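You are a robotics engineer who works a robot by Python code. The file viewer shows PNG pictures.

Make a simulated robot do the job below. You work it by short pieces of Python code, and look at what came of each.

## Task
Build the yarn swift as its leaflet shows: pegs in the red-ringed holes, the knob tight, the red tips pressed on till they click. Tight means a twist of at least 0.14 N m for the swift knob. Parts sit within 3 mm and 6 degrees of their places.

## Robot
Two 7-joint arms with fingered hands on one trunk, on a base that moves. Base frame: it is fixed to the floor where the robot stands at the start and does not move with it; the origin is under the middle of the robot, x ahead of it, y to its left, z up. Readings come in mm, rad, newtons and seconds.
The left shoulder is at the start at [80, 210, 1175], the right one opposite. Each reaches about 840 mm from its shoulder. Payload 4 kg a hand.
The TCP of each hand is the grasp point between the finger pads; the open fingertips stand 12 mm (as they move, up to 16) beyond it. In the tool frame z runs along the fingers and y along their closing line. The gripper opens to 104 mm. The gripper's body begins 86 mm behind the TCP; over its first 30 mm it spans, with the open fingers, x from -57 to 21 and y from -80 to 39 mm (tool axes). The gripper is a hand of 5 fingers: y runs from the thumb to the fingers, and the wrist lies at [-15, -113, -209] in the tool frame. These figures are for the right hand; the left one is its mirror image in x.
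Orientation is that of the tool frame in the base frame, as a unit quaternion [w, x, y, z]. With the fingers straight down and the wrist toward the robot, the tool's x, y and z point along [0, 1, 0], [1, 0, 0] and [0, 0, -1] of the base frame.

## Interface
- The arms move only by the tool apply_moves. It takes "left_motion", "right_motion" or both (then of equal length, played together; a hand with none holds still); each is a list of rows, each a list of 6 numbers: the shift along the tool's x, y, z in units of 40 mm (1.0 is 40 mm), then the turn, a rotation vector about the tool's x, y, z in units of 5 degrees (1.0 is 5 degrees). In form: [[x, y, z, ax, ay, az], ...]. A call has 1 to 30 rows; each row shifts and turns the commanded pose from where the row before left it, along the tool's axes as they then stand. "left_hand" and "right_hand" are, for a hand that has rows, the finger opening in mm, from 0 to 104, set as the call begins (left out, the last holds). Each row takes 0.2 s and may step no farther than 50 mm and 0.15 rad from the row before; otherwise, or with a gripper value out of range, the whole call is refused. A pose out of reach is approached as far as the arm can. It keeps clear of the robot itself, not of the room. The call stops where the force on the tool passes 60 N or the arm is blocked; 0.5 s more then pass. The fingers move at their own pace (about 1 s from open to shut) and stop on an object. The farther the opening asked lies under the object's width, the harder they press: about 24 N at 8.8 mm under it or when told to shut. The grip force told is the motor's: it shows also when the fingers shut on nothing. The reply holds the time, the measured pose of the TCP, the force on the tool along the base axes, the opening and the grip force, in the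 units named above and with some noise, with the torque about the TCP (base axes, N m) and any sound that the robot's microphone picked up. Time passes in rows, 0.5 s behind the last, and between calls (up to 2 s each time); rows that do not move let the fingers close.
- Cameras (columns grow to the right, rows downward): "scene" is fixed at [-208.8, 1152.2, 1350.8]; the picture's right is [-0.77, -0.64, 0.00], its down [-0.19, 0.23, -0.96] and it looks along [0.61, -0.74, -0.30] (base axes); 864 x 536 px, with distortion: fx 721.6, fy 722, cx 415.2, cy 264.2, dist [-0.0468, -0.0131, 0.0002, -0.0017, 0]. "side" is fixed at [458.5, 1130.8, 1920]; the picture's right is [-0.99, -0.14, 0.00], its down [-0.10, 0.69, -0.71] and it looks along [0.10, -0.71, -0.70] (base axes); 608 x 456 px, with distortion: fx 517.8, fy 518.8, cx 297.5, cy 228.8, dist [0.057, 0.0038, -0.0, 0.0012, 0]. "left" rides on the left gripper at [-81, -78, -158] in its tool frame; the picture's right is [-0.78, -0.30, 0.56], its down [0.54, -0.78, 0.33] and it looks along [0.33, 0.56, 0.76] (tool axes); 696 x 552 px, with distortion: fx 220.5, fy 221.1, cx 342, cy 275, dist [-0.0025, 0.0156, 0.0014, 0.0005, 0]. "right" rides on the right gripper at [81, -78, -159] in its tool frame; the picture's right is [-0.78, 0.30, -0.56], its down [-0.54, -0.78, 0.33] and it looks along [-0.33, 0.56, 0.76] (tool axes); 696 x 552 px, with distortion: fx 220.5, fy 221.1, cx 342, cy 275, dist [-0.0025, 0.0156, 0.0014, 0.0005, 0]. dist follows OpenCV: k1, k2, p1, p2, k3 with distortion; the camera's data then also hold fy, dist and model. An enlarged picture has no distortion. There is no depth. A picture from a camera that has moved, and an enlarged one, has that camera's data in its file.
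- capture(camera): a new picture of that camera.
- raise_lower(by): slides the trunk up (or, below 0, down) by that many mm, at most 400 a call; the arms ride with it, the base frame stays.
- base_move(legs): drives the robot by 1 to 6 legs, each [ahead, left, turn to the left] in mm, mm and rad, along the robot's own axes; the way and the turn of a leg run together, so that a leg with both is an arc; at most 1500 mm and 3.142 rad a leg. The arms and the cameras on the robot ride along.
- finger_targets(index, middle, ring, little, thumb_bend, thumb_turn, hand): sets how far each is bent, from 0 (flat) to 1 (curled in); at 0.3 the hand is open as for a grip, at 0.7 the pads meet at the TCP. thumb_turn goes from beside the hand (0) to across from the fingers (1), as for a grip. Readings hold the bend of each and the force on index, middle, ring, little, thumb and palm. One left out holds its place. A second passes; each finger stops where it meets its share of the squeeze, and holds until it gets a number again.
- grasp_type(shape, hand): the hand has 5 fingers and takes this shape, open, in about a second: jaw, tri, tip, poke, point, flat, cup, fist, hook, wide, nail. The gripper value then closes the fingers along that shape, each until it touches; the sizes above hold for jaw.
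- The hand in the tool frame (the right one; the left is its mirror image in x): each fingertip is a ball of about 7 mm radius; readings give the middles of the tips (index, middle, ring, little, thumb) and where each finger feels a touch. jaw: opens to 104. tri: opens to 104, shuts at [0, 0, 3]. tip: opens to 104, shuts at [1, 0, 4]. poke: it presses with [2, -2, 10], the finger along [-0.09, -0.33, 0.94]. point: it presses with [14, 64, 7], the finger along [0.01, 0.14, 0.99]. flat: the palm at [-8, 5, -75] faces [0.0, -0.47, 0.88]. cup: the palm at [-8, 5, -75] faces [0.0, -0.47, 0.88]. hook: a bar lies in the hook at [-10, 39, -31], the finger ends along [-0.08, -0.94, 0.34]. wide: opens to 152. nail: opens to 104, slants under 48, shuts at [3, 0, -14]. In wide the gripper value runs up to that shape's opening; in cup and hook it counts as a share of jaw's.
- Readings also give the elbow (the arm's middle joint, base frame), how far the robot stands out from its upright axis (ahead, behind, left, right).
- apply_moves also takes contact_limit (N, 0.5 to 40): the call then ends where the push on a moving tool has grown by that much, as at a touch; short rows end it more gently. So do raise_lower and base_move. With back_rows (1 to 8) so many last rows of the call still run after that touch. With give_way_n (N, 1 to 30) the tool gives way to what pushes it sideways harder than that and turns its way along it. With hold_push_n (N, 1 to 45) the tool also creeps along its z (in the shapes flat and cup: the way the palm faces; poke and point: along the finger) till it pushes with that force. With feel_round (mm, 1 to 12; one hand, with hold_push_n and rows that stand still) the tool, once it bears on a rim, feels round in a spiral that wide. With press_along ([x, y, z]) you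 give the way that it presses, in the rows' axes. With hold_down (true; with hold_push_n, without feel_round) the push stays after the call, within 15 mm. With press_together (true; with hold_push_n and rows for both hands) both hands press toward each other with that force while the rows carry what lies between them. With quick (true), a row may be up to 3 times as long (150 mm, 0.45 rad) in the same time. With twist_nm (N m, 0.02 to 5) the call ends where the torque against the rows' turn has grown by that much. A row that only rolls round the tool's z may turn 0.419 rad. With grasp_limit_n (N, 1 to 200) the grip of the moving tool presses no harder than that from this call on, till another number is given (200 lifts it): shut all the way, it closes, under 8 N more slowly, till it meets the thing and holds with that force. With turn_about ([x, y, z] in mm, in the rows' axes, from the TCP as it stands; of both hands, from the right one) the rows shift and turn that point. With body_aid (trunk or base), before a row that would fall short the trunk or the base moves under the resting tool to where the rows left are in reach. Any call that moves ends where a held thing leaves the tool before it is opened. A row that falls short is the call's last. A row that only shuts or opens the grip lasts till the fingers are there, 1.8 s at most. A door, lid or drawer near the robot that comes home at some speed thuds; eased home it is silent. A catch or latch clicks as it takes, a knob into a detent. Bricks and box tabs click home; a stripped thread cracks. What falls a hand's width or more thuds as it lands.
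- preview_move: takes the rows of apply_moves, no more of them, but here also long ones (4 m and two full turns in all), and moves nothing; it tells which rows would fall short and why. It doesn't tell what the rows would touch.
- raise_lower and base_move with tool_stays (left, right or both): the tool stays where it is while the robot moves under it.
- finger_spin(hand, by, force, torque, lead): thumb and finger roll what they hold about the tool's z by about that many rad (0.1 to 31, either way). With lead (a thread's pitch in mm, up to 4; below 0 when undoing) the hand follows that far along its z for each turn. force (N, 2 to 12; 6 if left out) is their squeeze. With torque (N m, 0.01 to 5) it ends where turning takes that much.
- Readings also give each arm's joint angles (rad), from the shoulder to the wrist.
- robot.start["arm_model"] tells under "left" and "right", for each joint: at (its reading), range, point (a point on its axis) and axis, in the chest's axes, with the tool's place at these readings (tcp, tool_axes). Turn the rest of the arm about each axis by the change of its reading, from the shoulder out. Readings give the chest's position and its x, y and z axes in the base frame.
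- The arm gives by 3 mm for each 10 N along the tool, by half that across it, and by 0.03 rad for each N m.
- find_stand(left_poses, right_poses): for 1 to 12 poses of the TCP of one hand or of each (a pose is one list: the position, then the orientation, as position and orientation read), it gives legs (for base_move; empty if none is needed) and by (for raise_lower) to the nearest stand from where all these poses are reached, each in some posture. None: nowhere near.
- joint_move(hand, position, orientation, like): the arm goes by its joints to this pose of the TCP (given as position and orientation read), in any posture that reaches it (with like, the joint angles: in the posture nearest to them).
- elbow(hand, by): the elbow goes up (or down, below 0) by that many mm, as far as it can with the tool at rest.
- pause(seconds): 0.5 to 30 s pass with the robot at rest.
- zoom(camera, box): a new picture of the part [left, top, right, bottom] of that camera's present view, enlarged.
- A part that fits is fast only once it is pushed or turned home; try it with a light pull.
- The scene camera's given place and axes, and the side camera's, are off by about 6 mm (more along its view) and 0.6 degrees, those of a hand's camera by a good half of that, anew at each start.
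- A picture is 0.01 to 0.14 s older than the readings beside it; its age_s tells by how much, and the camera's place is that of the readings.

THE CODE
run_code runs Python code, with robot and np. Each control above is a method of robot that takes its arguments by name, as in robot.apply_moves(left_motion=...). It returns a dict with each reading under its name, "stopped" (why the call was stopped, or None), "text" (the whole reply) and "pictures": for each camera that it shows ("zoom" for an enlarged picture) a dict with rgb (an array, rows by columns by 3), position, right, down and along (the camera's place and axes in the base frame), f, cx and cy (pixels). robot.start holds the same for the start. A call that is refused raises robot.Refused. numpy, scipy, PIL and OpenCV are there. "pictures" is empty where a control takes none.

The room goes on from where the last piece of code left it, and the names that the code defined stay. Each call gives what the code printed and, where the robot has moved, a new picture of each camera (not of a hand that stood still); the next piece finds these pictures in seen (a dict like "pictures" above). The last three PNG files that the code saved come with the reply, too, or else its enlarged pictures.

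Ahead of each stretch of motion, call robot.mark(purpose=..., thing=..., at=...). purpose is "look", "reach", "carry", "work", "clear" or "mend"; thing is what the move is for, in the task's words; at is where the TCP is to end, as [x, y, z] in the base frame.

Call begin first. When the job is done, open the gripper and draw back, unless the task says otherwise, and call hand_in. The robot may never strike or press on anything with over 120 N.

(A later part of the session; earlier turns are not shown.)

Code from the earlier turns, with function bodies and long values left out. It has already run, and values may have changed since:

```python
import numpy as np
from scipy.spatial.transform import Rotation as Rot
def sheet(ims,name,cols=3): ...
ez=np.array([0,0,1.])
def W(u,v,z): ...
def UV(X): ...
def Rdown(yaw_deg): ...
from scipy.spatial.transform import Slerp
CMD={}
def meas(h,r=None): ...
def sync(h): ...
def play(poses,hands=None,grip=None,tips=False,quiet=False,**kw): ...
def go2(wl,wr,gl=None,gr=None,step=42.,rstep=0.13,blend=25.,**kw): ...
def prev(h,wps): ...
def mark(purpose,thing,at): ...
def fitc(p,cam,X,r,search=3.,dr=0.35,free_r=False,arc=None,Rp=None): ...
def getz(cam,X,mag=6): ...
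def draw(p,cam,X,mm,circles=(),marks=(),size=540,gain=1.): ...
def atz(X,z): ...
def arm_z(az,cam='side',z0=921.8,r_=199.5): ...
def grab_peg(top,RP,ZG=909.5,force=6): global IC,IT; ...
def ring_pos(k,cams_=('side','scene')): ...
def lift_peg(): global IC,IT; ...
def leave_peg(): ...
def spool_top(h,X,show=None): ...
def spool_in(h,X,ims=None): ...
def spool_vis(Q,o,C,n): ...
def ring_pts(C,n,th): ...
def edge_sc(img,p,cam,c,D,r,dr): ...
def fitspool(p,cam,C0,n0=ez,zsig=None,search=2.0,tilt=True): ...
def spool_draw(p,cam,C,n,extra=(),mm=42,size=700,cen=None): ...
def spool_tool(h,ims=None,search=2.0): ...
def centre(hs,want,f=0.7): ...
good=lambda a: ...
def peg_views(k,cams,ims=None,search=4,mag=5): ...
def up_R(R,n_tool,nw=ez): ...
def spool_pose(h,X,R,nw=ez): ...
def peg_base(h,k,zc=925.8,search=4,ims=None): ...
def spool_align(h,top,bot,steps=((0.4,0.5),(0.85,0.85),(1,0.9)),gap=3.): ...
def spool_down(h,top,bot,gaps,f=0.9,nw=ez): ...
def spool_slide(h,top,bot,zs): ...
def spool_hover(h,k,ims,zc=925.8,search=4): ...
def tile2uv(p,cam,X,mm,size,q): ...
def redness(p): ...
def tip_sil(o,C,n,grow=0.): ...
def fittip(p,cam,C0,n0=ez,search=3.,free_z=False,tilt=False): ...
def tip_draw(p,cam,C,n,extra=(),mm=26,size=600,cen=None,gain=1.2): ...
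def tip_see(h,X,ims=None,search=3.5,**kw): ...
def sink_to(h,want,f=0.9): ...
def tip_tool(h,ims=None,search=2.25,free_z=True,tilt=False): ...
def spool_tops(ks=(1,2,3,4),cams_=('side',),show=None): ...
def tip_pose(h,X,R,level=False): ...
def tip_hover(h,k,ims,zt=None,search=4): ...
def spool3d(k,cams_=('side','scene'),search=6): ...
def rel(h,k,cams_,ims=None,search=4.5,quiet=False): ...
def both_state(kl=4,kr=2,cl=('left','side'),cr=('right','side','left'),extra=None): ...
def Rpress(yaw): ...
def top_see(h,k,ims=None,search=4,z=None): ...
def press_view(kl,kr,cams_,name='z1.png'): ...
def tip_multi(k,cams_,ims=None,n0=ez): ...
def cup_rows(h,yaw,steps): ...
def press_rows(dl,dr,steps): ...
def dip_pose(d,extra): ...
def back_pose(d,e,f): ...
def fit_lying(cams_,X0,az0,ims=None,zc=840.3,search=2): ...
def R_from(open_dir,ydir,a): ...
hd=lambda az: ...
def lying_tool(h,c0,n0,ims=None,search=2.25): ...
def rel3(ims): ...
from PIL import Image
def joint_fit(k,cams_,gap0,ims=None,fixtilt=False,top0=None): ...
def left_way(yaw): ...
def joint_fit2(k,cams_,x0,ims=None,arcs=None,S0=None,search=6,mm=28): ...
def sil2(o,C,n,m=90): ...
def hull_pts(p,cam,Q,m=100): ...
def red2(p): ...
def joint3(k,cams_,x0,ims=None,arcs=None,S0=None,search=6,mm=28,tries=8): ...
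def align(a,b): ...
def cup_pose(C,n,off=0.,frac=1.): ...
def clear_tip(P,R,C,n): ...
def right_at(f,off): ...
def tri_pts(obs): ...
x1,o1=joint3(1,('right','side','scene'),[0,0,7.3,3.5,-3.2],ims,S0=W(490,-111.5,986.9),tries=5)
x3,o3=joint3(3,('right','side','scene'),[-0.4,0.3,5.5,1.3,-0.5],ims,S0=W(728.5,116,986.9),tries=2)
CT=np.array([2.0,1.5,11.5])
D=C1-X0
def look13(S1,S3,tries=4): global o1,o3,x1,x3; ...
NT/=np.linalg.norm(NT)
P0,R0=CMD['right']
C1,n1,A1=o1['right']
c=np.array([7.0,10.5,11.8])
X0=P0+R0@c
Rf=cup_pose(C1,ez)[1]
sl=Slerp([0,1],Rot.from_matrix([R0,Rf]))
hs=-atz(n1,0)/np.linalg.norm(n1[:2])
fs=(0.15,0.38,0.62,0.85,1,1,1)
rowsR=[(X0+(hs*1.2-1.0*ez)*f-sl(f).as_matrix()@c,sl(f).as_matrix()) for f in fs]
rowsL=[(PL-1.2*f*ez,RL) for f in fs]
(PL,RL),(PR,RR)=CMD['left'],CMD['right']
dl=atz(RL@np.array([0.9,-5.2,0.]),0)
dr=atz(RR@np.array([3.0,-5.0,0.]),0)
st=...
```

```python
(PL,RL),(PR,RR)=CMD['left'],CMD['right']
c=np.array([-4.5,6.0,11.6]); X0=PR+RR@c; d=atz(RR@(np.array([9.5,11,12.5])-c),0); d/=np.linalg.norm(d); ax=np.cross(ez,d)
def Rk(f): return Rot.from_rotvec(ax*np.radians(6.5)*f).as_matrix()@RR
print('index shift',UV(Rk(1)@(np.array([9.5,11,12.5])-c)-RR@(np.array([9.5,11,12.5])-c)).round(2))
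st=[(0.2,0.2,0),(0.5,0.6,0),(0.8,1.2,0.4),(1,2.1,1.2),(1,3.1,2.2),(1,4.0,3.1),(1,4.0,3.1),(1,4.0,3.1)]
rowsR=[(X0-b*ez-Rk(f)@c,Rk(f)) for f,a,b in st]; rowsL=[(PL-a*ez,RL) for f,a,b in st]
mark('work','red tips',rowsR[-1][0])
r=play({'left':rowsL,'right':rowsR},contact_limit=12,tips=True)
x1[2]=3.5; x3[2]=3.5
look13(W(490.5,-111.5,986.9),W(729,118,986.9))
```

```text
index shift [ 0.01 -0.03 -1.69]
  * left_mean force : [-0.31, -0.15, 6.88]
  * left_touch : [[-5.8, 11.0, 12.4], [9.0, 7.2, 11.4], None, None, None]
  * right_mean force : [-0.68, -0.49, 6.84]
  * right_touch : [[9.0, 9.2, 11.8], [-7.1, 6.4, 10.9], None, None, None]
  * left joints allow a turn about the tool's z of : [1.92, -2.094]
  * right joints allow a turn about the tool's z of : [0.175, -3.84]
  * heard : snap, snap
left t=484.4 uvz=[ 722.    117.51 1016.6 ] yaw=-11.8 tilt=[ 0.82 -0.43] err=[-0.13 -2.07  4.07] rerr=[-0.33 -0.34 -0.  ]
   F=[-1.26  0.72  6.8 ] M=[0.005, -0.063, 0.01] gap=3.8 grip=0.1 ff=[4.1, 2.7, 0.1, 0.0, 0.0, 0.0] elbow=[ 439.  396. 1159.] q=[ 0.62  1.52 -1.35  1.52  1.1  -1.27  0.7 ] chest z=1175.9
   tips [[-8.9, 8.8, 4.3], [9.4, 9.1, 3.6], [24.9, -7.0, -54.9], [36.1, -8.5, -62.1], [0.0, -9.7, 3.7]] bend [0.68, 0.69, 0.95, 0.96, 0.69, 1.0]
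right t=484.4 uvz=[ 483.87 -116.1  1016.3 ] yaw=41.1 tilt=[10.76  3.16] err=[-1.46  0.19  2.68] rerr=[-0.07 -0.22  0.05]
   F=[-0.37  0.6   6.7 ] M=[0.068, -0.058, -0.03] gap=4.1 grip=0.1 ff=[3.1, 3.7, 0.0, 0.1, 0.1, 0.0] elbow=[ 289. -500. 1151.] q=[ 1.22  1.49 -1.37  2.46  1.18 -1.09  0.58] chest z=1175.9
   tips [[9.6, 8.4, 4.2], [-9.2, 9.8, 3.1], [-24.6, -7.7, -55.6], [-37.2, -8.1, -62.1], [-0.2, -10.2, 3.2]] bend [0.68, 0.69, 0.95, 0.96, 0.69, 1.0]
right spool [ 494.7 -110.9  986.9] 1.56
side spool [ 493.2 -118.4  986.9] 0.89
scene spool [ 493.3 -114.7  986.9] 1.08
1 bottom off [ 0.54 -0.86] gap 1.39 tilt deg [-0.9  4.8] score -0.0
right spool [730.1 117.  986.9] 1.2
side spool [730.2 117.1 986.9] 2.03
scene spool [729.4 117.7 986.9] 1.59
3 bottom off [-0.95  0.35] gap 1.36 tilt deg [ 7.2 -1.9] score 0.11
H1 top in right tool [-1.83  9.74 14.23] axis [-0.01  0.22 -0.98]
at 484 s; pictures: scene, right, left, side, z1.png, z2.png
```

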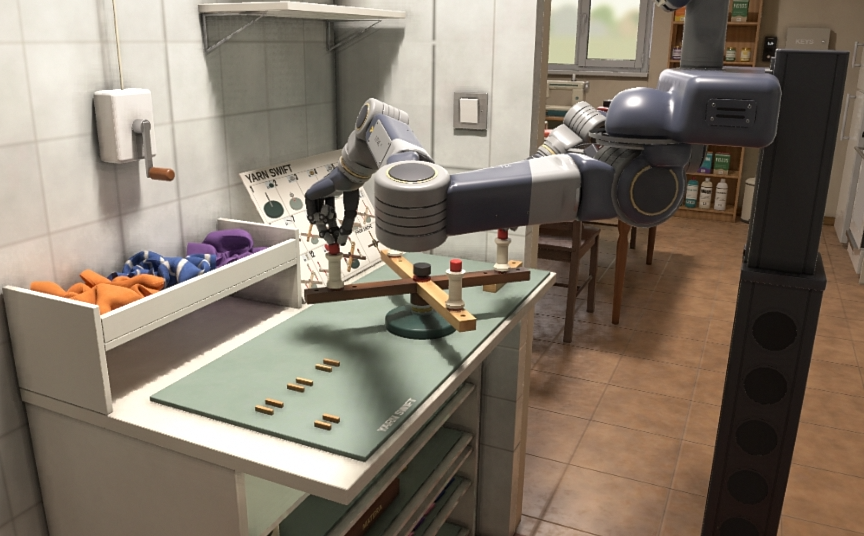

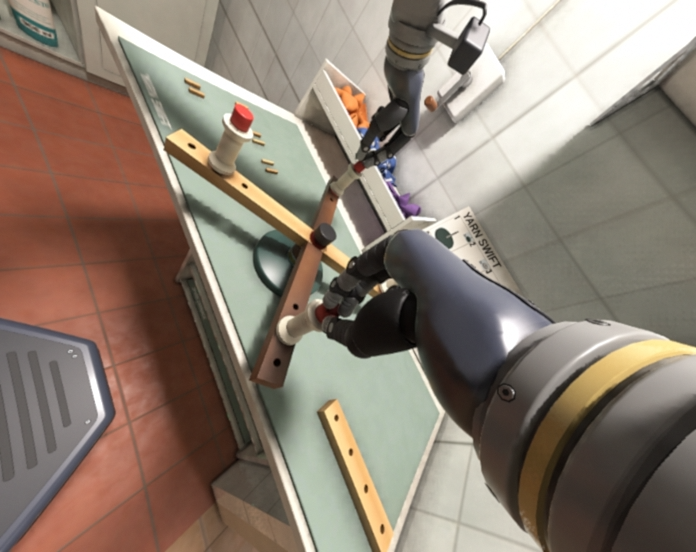

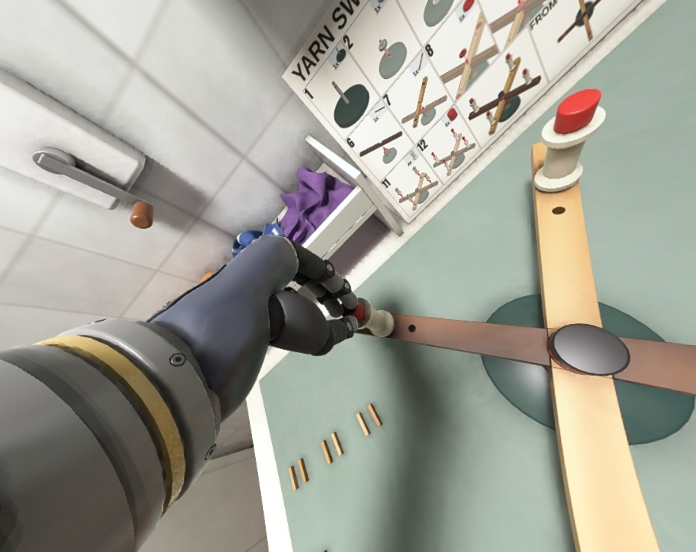

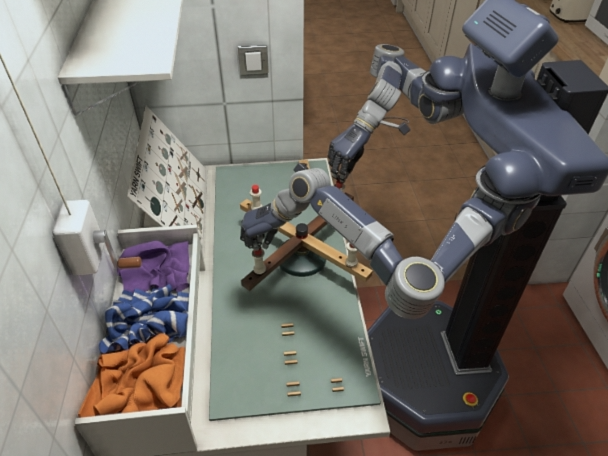

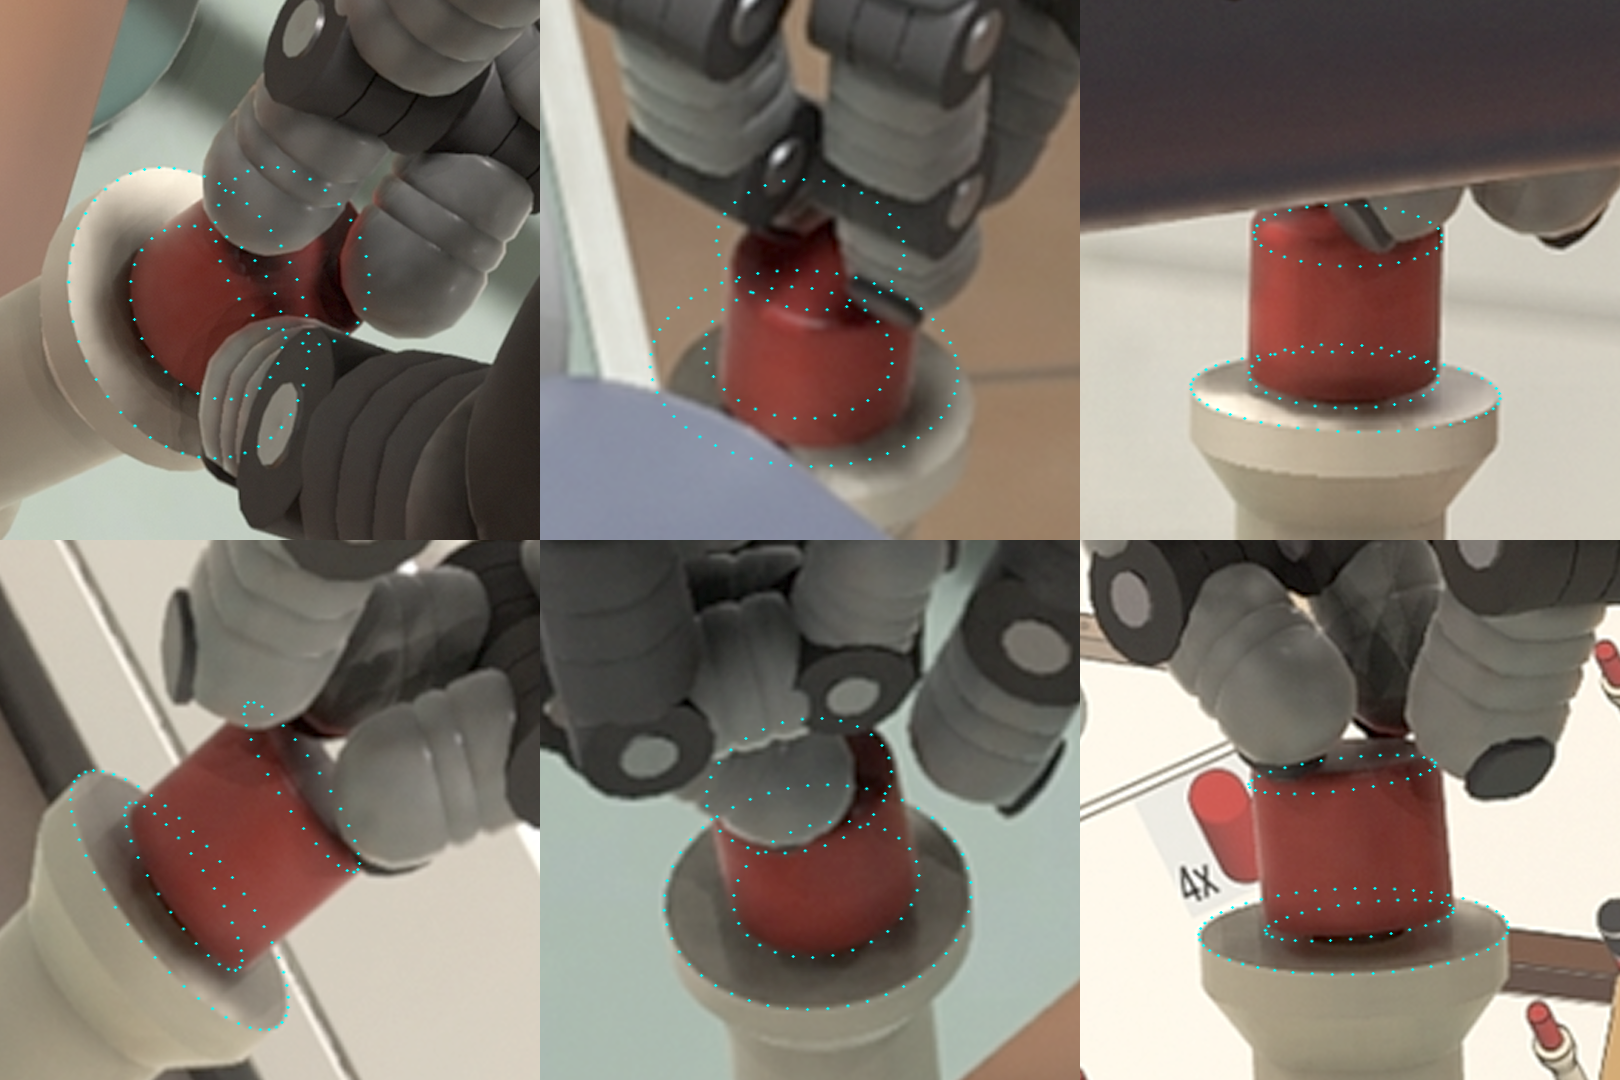

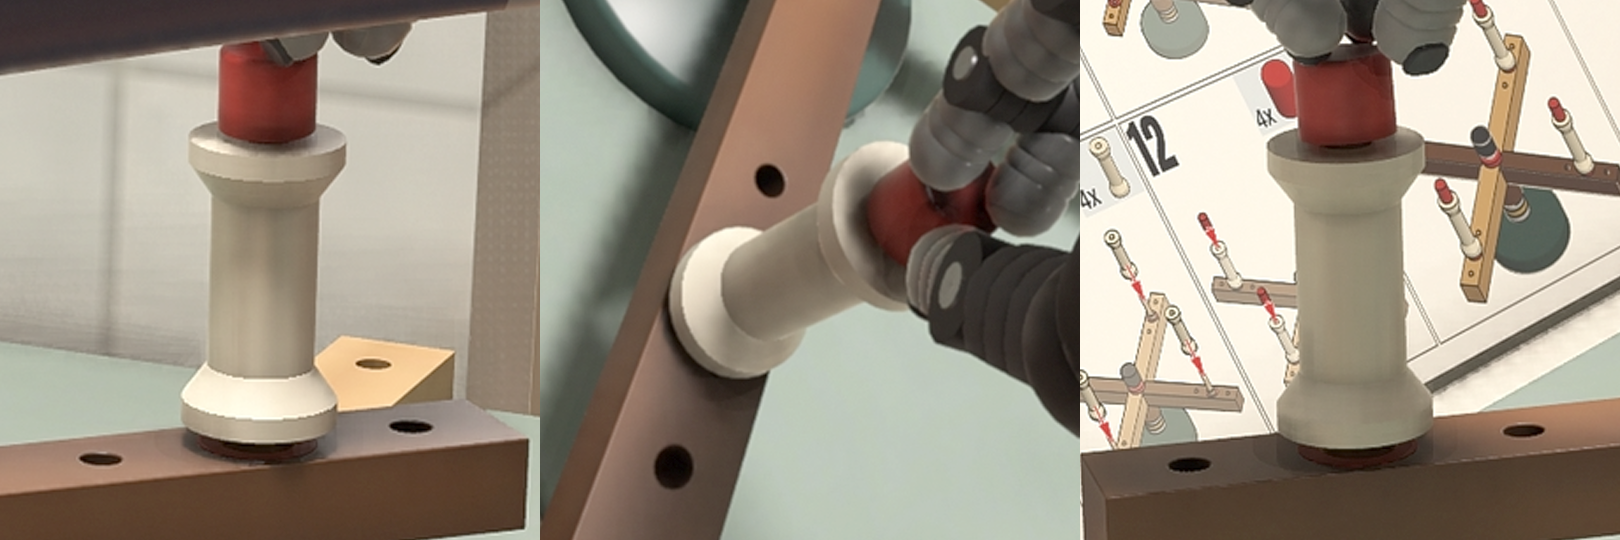

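```python
(PL,RL),(PR,RR)=CMD['left'],CMD['right']
st=[(0.4,0.6),(0.8,1.4),(1,2.2),(1,2.9),(1,2.9),(1,2.9)]
mark('work','red tips',PR-2.9*ez)
r=play({'left':[(PL+W(-1.5*f,0.3*f,-d),RL) for f,d in st],'right':[(PR-d*ez,RR) for f,d in st]},contact_limit=9,tips=True)
x1=np.array([0,0,1.2,0,0.]); x3=np.array([-0.4,0,1.2,0.5,0.])
look13(W(493,-114.5,986.9),W(729.5,117.5,986.9),tries=2)
```

```text
* left_mean force : [0.05, 0.51, 10.03]
  * left_touch : [[-6.7, 10.6, 11.2], [9.4, 6.5, 11.5], None, None, None]
  * right_mean force : [-0.83, -0.27, 10.26]
  * right_touch : [[9.4, 9.7, 12.3], [-5.6, 6.7, 10.8], None, None, None]
  * left joints allow a turn about the tool's z of : [2.094, -2.094]
  * right joints allow a turn about the tool's z of : [0.175, -4.014]
left t=486.1 uvz=[ 721.38  119.21 1015.5 ] yaw=-11.8 tilt=[ 1.07 -0.41] err=[ 0.76 -0.67  5.87] rerr=[-0.3 -0.6 -0. ]
   F=[ 1.14  0.85 11.3 ] M=[-0.012, -0.09, 0.03] gap=4.9 grip=0.0 ff=[4.9, 5.5, 0.0, 0.0, 0.0, 0.0] elbow=[ 440.  401. 1155.] q=[ 0.62  1.52 -1.35  1.52  1.09 -1.27  0.7 ] chest z=1175.0
   tips [[-8.4, 8.8, 3.6], [8.7, 8.8, 3.0], [24.9, -7.0, -54.9], [36.1, -8.5, -62.1], [0.0, -9.7, 3.7]] bend [0.69, 0.69, 0.95, 0.96, 0.68, 1.0]
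right t=486.1 uvz=[ 485.02 -117.71 1015.3 ] yaw=41.1 tilt=[10.87  3.1 ] err=[-0.31 -1.43  4.58] rerr=[-0.12 -0.33  0.01]
   F=[-0.48 -1.53 10.5 ] M=[0.112, -0.089, 0.02] gap=4.1 grip=0.0 ff=[5.4, 5.3, 0.0, 0.0, 0.0, 0.0] elbow=[ 291. -497. 1148.] q=[ 1.22  1.49 -1.38  2.46  1.17 -1.08  0.58] chest z=1175.0
   tips [[9.6, 8.4, 4.2], [-7.9, 9.0, 4.3], [-24.6, -7.7, -55.6], [-37.2, -8.1, -62.1], [-0.2, -10.2, 3.2]] bend [0.69, 0.69, 0.95, 0.96, 0.69, 1.0]
right spool [ 495.6 -112.1  986.9] 1.49
side spool [ 493.  -120.6  986.9] 0.84
scene spool [ 493.4 -112.6  986.9] 1.11
1 bottom off [ 0.35 -0.39] gap 0.62 tilt deg [-1.1  1.2] score 0.0
right spool [728.9 115.3 986.9] 1.2
side spool [728.9 117.1 986.9] 2.14
scene spool [728.6 117.1 986.9] 1.79
3 bottom off [-0.53  0.06] gap 0.54 tilt deg [0.7 0.9] score 0.11
H1 top in right tool [-1.68  9.37 13.87] axis [-0.05  0.18 -0.98]
at 486 s; pictures: scene, side, z1.png, z2.png
```

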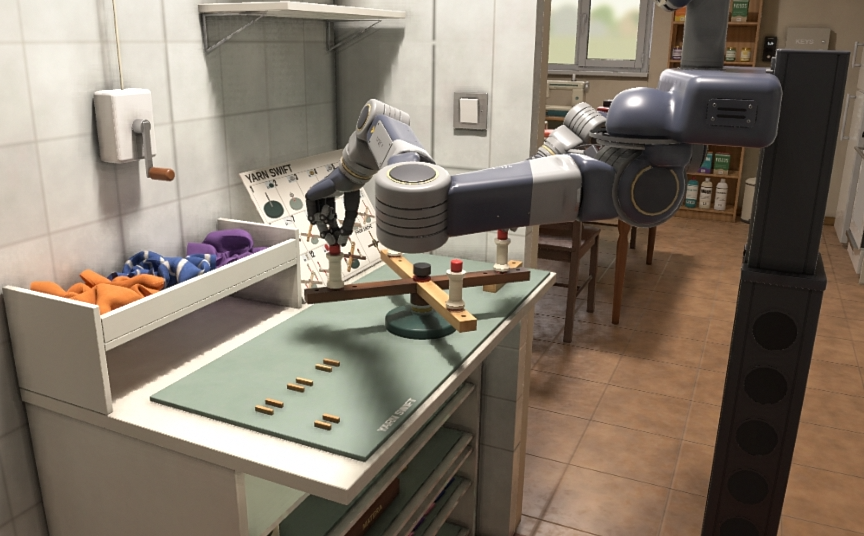

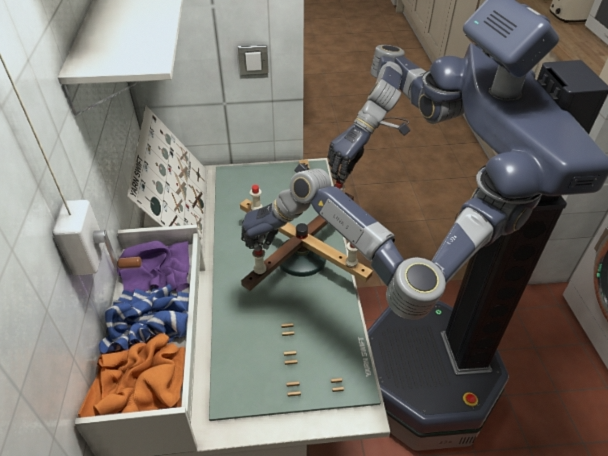

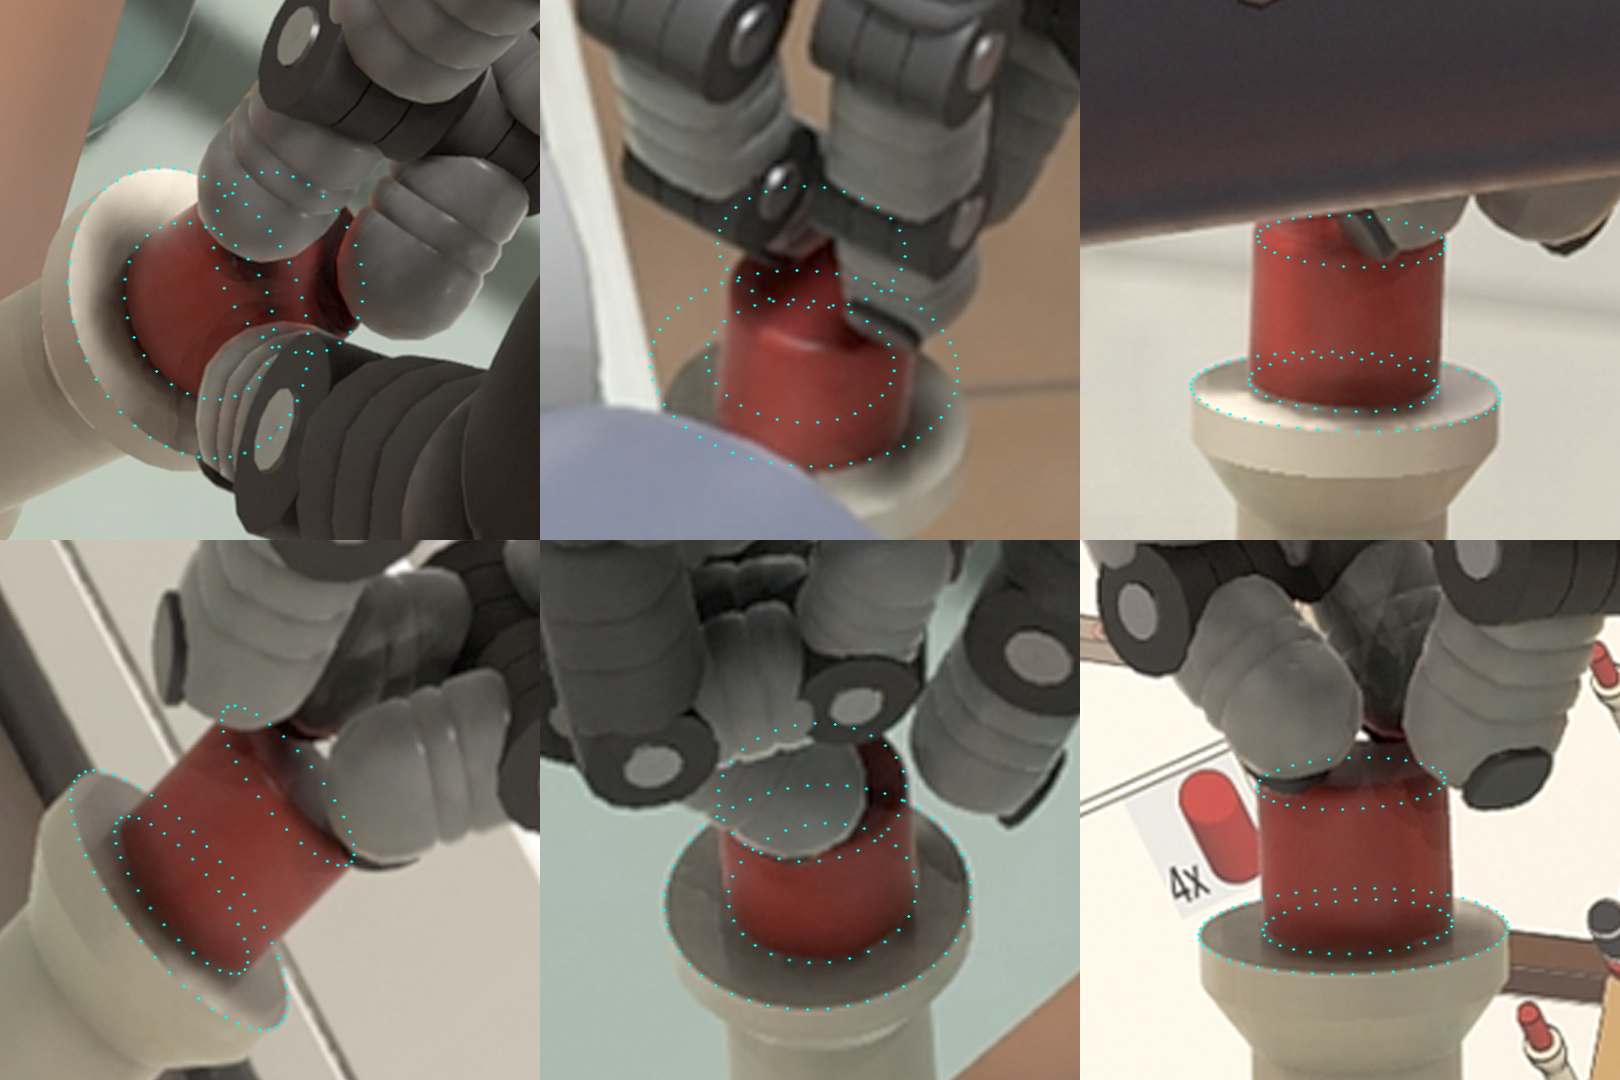

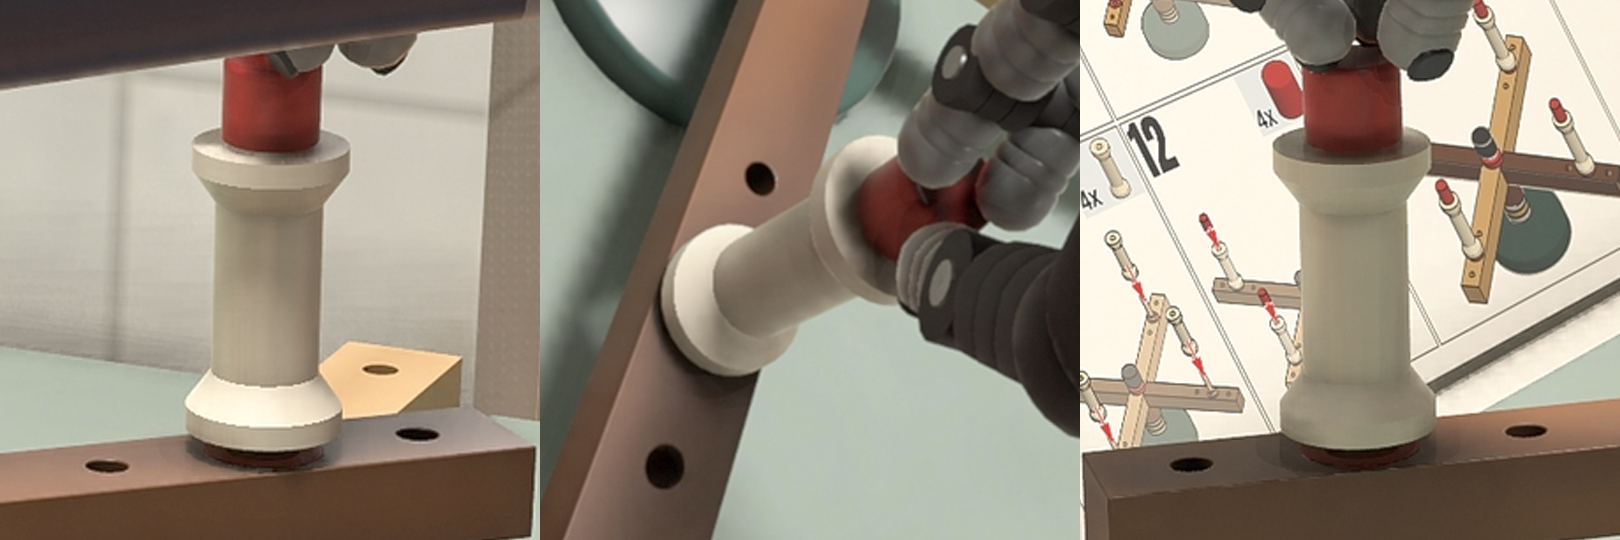

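```python
(PL,RL),(PR,RR)=CMD['left'],CMD['right']
zs=(1.5,3,4.6,7.5,15,30)
mark('clear','red tips',PR+30*ez)
r=play({'left':[(PL+z*ez,RL) for z in zs],'right':[(PR+z*ez,RR) for z in zs]})
if not r['stopped']:
    (PL,RL),(PR,RR)=CMD['left'],CMD['right']
    wl=[(PL+W(-8,10,40),RL),(W(600,290,1130),Rdown(-15))]; wr=[(PR+W(-5,-8,40),RR),(W(440,-250,1120),Rdown(35))]
    tl,tr=prev('left',wl),prev('right',wr); print(tl[:120],tr[:120])
    if tl.startswith('every') and tr.startswith('every'):
        mark('clear','yarn swift',wr[-1][0])
        r=go2(wl,wr,gl=104,gr=104,step=38,blend=30)
```

```text
* left joints allow a turn about the tool's z of : [1.92, -2.094]
  * right joints allow a turn about the tool's z of : [1.396, -3.316]
left t=488.4 uvz=[ 721.38  120.03 1040.1 ] yaw=-11.8 tilt=[ 0.54 -0.2 ] err=[0.75 0.15 0.47] rerr=[-0.1  -0.06 -0.  ]
   F=[-0.68 -0.25  0.  ] M=[-0.019, 0.005, -0.04] gap=4.0 grip=0.0 ff=[0.0, 0.1, 0.0, 0.0, 0.1, 0.2] elbow=[ 443.  396. 1169.] q=[ 0.61  1.57 -1.3   1.51  1.14 -1.32  0.68] chest z=1175.9
right t=488.4 uvz=[ 484.02 -116.34 1040.9 ] yaw=41.1 tilt=[10.44  2.83] err=[-1.31 -0.05  0.18] rerr=[-0.4   0.12  0.03]
   F=[ 0.97 -0.24  0.5 ] M=[0.039, 0.032, -0.03] gap=3.7 grip=0.0 ff=[0.0, 0.0, 0.1, 0.0, 0.0, 0.0] elbow=[ 297. -498. 1167.] q=[ 1.2   1.56 -1.23  2.44  1.32 -1.14  0.58] chest z=1175.9
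every row is in reach
left fingertips at the last pose, as now bent (base frame): [[522.0, 415.0, 1126.0], [522.0, 433.0 every row is in reach
right fingertips at the last pose, as now bent (base frame): [[486.0, -126.0, 1116.0], [499.0, -13
  * left joints allow a turn about the tool's z of : [1.571, -0.524]
  * right joints allow a turn about the tool's z of : [0.524, -1.745]
left t=490.5 uvz=[ 598.25  290.88 1128.9 ] yaw=-15.2 tilt=[-0.04 -0.16] err=[-1.75  0.88 -1.1 ] rerr=[-0.16  0.04 -0.2 ]
   F=[-1.38  0.24  0.9 ] M=[0.007, -0.012, -0.04] gap=97.0 grip=0.2 ff=[0.0, 0.0, 0.0, 0.0, 0.0, 0.1] elbow=[ 300.  498. 1171.] q=[ 1.21  1.58 -0.95  1.77  1.52 -1.55  0.29] chest z=1179.2
right t=490.5 uvz=[ 439.22 -249.82 1119.4 ] yaw=35.2 tilt=[0.06 0.09] err=[-0.78  0.18 -0.6 ] rerr=[ 0.09 -0.06  0.18]
   F=[-0.51  0.02  0.4 ] M=[-0.002, -0.01, -0.02] gap=103.8 grip=0.0 ff=[0.0, 0.1, 0.0, 0.0, 0.1, 0.1] elbow=[ 186. -512. 1157.] q=[ 1.59  1.55 -0.77  2.19  2.   -1.56  0.12] chest z=1179.2
at 491 s; pictures: scene, right, left, side
```

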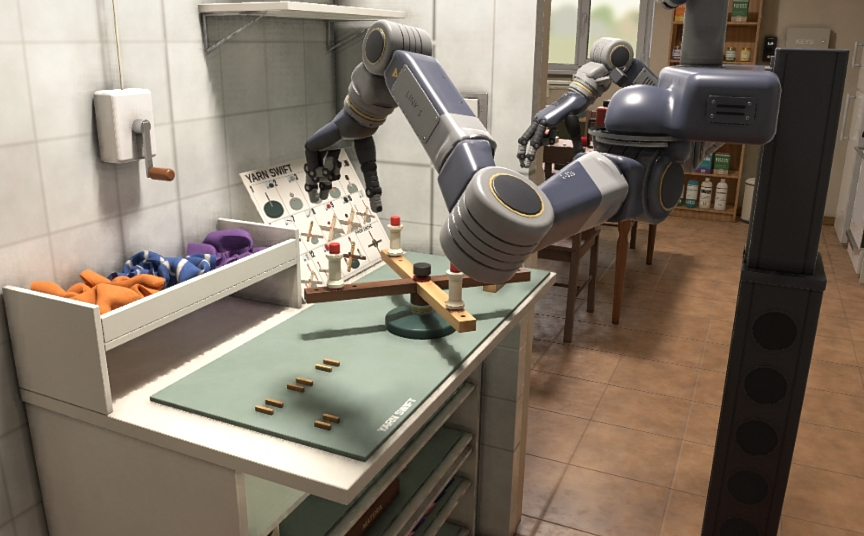

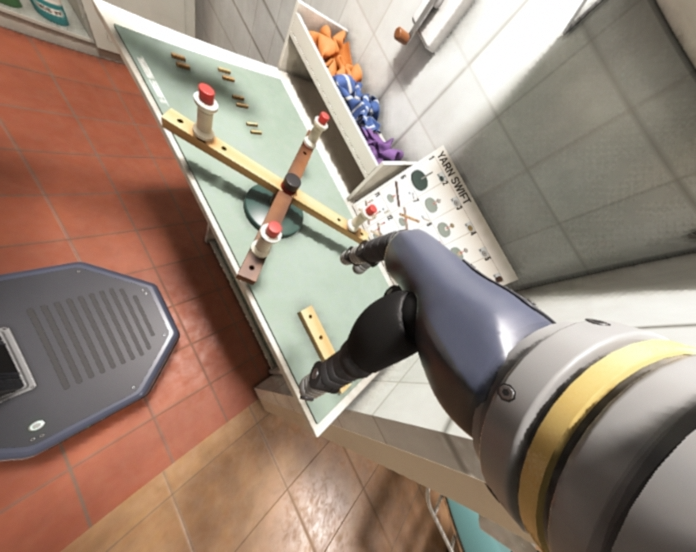

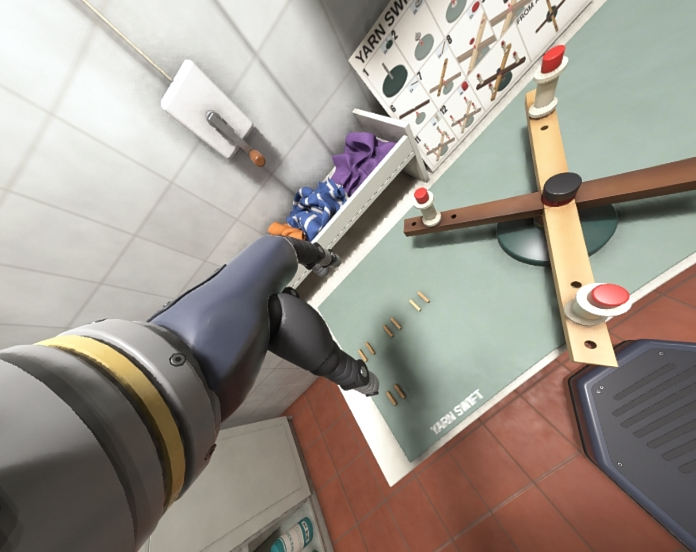

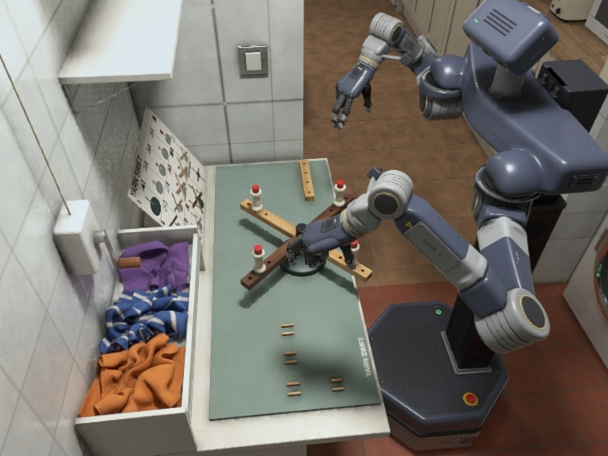

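```python
S={1:W(492.5,-112.5,986.9),2:W(726,-113.5,986.9),3:W(728.7,117,986.9),4:W(496,119,986.9)}
ims=[]
for k,cams_ in((1,('side','right')),(2,('scene','side','left')),(3,('scene','side','left')),(4,('left','right'))):
    x,o=joint3(k,cams_,[0,0,0.8,0,0],None,S0=S[k],search=7,tries=2)
for cam,k,m in(('side',1,6),('scene',2,6),('scene',3,6),('right',4,3),('right',1,3),('left',4,2)):
    X=atz(S[k],960); ims.append(draw(getz(cam,X,m),cam,X,52,size=520,gain=1.25))
sheet(ims,'z1.png')
X=W(610,2,915); ims=[draw(getz('scene',X,6),'scene',X,65,size=700,gain=1.4),draw(getz('right',X,2),'right',X,200,size=700,gain=1.1)]
sheet(ims,'z2.png')
Image.fromarray(robot.zoom(camera='left',box=[400,0,600,160])['pictures']['zoom']['rgb']).save('z3.png')
```

```text
side spool [ 490.9 -111.4  986.9] 2.02
right spool [ 492.  -111.4  986.9] 3.37
1 bottom off [ 0.14 -0.81] gap 2.31 tilt deg [1.9 5.4] score 0.03
scene spool [ 726.5 -115.4  986.9] 1.31
side spool [ 726.4 -114.7  986.9] 1.51
left spool [ 725.1 -113.6  986.9] 2.06
2 bottom off [ 0.39 -1.38] gap 1.91 tilt deg [-3.   5.9] score 0.15
scene spool [730.3 115.3 986.9] 1.2
side spool [730.1 116.  986.9] 1.85
left spool [729.7 116.7 986.9] 1.99
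3 bottom off [ 0.14 -0.87] gap 1.74 tilt deg [-2.8  4.3] score 0.15
left spool [494.1 120.3 986.9] 3.29
right spool [496.  118.2 986.9] 3.15
4 bottom off [-0.05  0.23] gap 2.71 tilt deg [-1.6  0.2] score 0.36
at 508 s; pictures: z1.png, z2.png, z3.png
```

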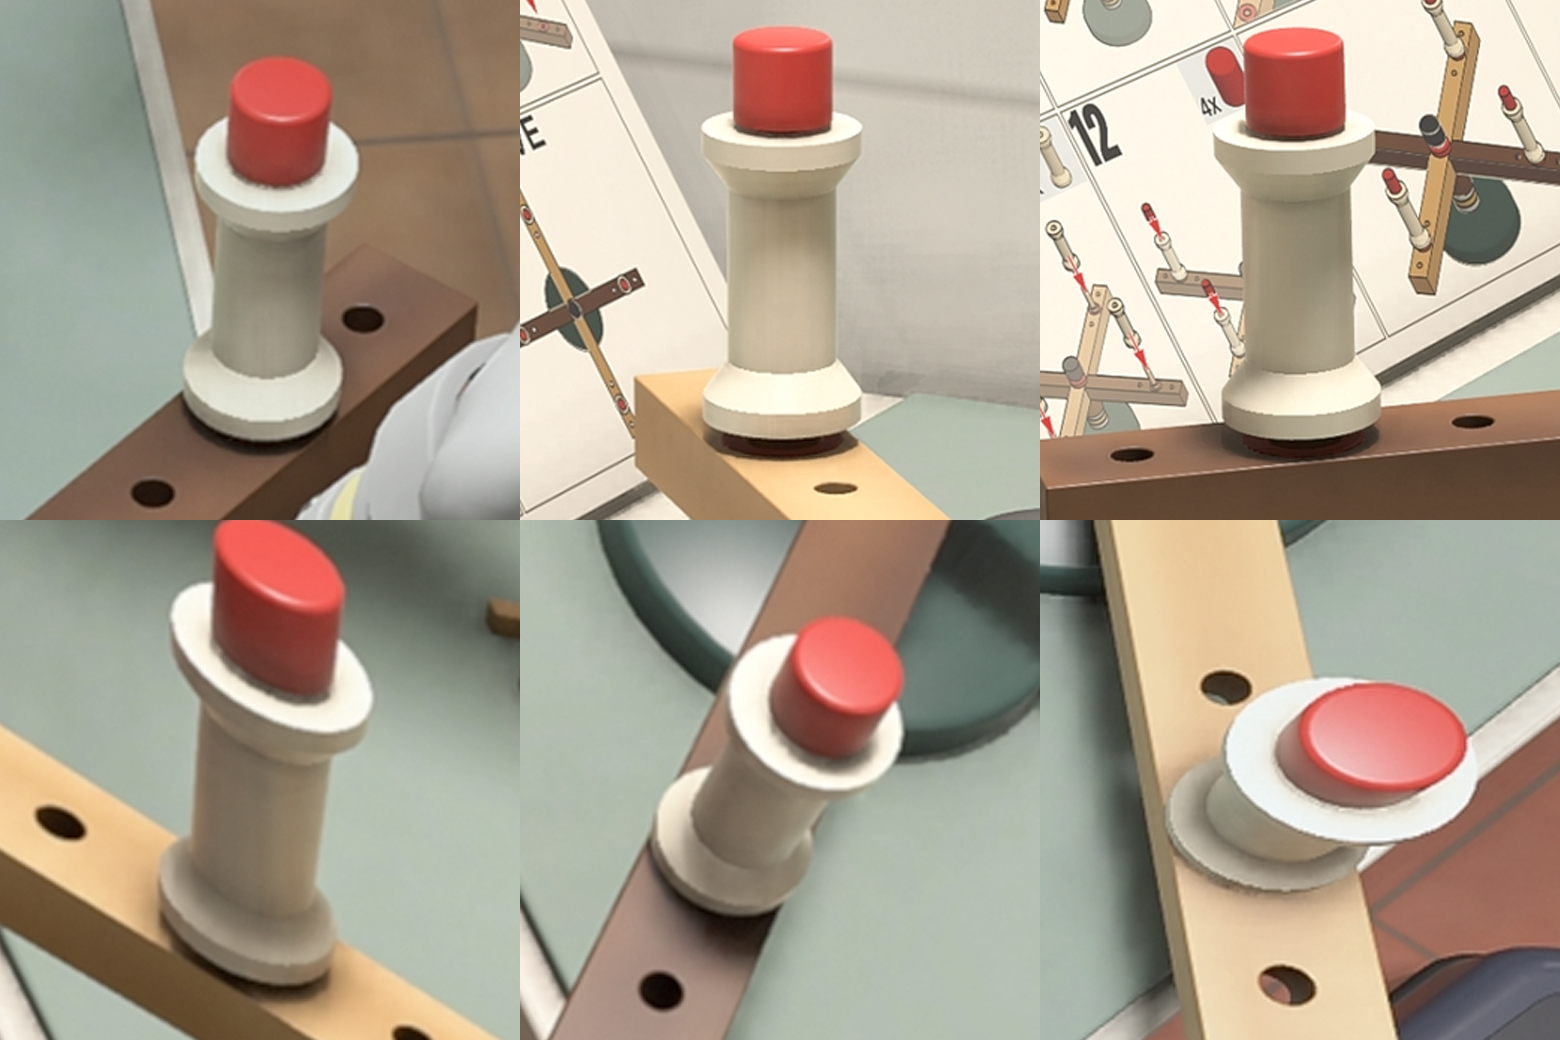

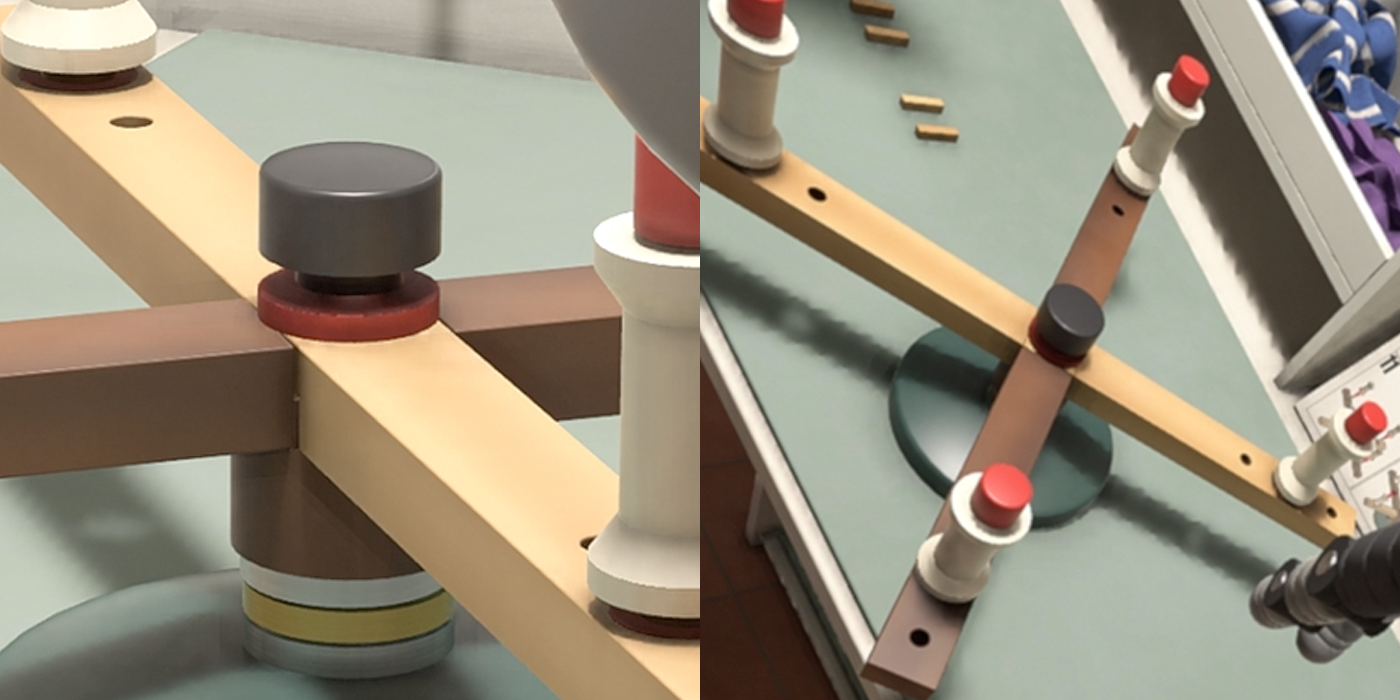

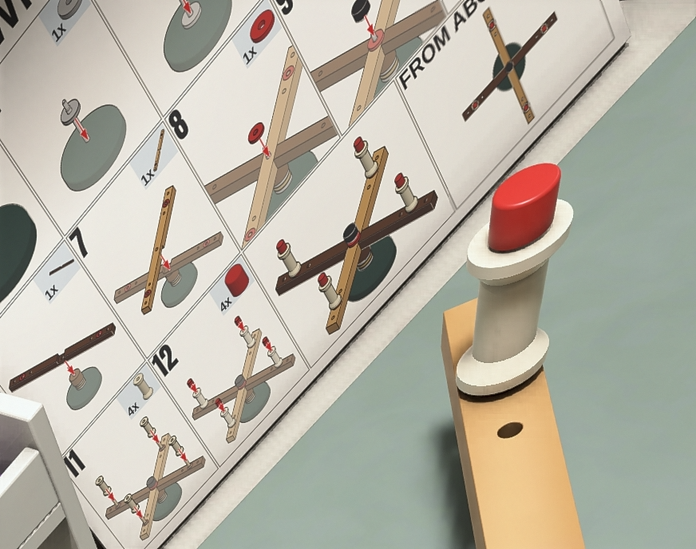

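```python
ims=[]
for cam,k,arc in(('scene',2,None),('scene',3,None),('scene',4,None),('right',4,None),('side',1,None),('side',3,None)):
    p=getz(cam,S[k]+8*ez,6); A,s,_=fitc(p,cam,S[k],[16],search=7,arc=arc); print(cam,k,UV(A).round(1),round(s,2))
    ims.append(draw(p,cam,A+7*ez,22,[(A,16),(A+1*ez,10),(A+16.6*ez,9.6)],size=520,gain=1.4))
sheet(ims,'z1.png')
ims=[]
for cam,k in(('right',1),('right',2),('right',3),('left',2),('left',3),('left',4)):
    p=getz(cam,S[k]+8*ez,6 if (cam,k)!=('left',4) else 3); A,s,_=fitc(p,cam,S[k],[16],search=7); print(cam,k,UV(A).round(1),round(s,2))
    ims.append(draw(p,cam,A+7*ez,26,[(A,16),(A+1*ez,10),(A+16.6*ez,9.6)],size=520,gain=1.2))
sheet(ims,'z2.png')
```

```text
scene 2 [ 726.5 -115.3  986.9] 1.3
scene 3 [730.2 115.3 986.9] 1.19
scene 4 [495.  118.6 986.9] 1.57
right 4 [496.1 118.2 986.9] 3.2
side 1 [ 490.9 -111.4  986.9] 2.02
side 3 [730.2 116.1 986.9] 1.88
right 1 [ 492.1 -111.4  986.9] 3.38
right 2 [ 727.3 -115.2  986.9] 1.83
right 3 [731.1 115.1 986.9] 2.59
left 2 [ 725.1 -113.6  986.9] 2.23
left 3 [729.7 116.7 986.9] 2.09
left 4 [494.2 120.3 986.9] 3.06
at 521 s; pictures: z1.png, z2.png
```

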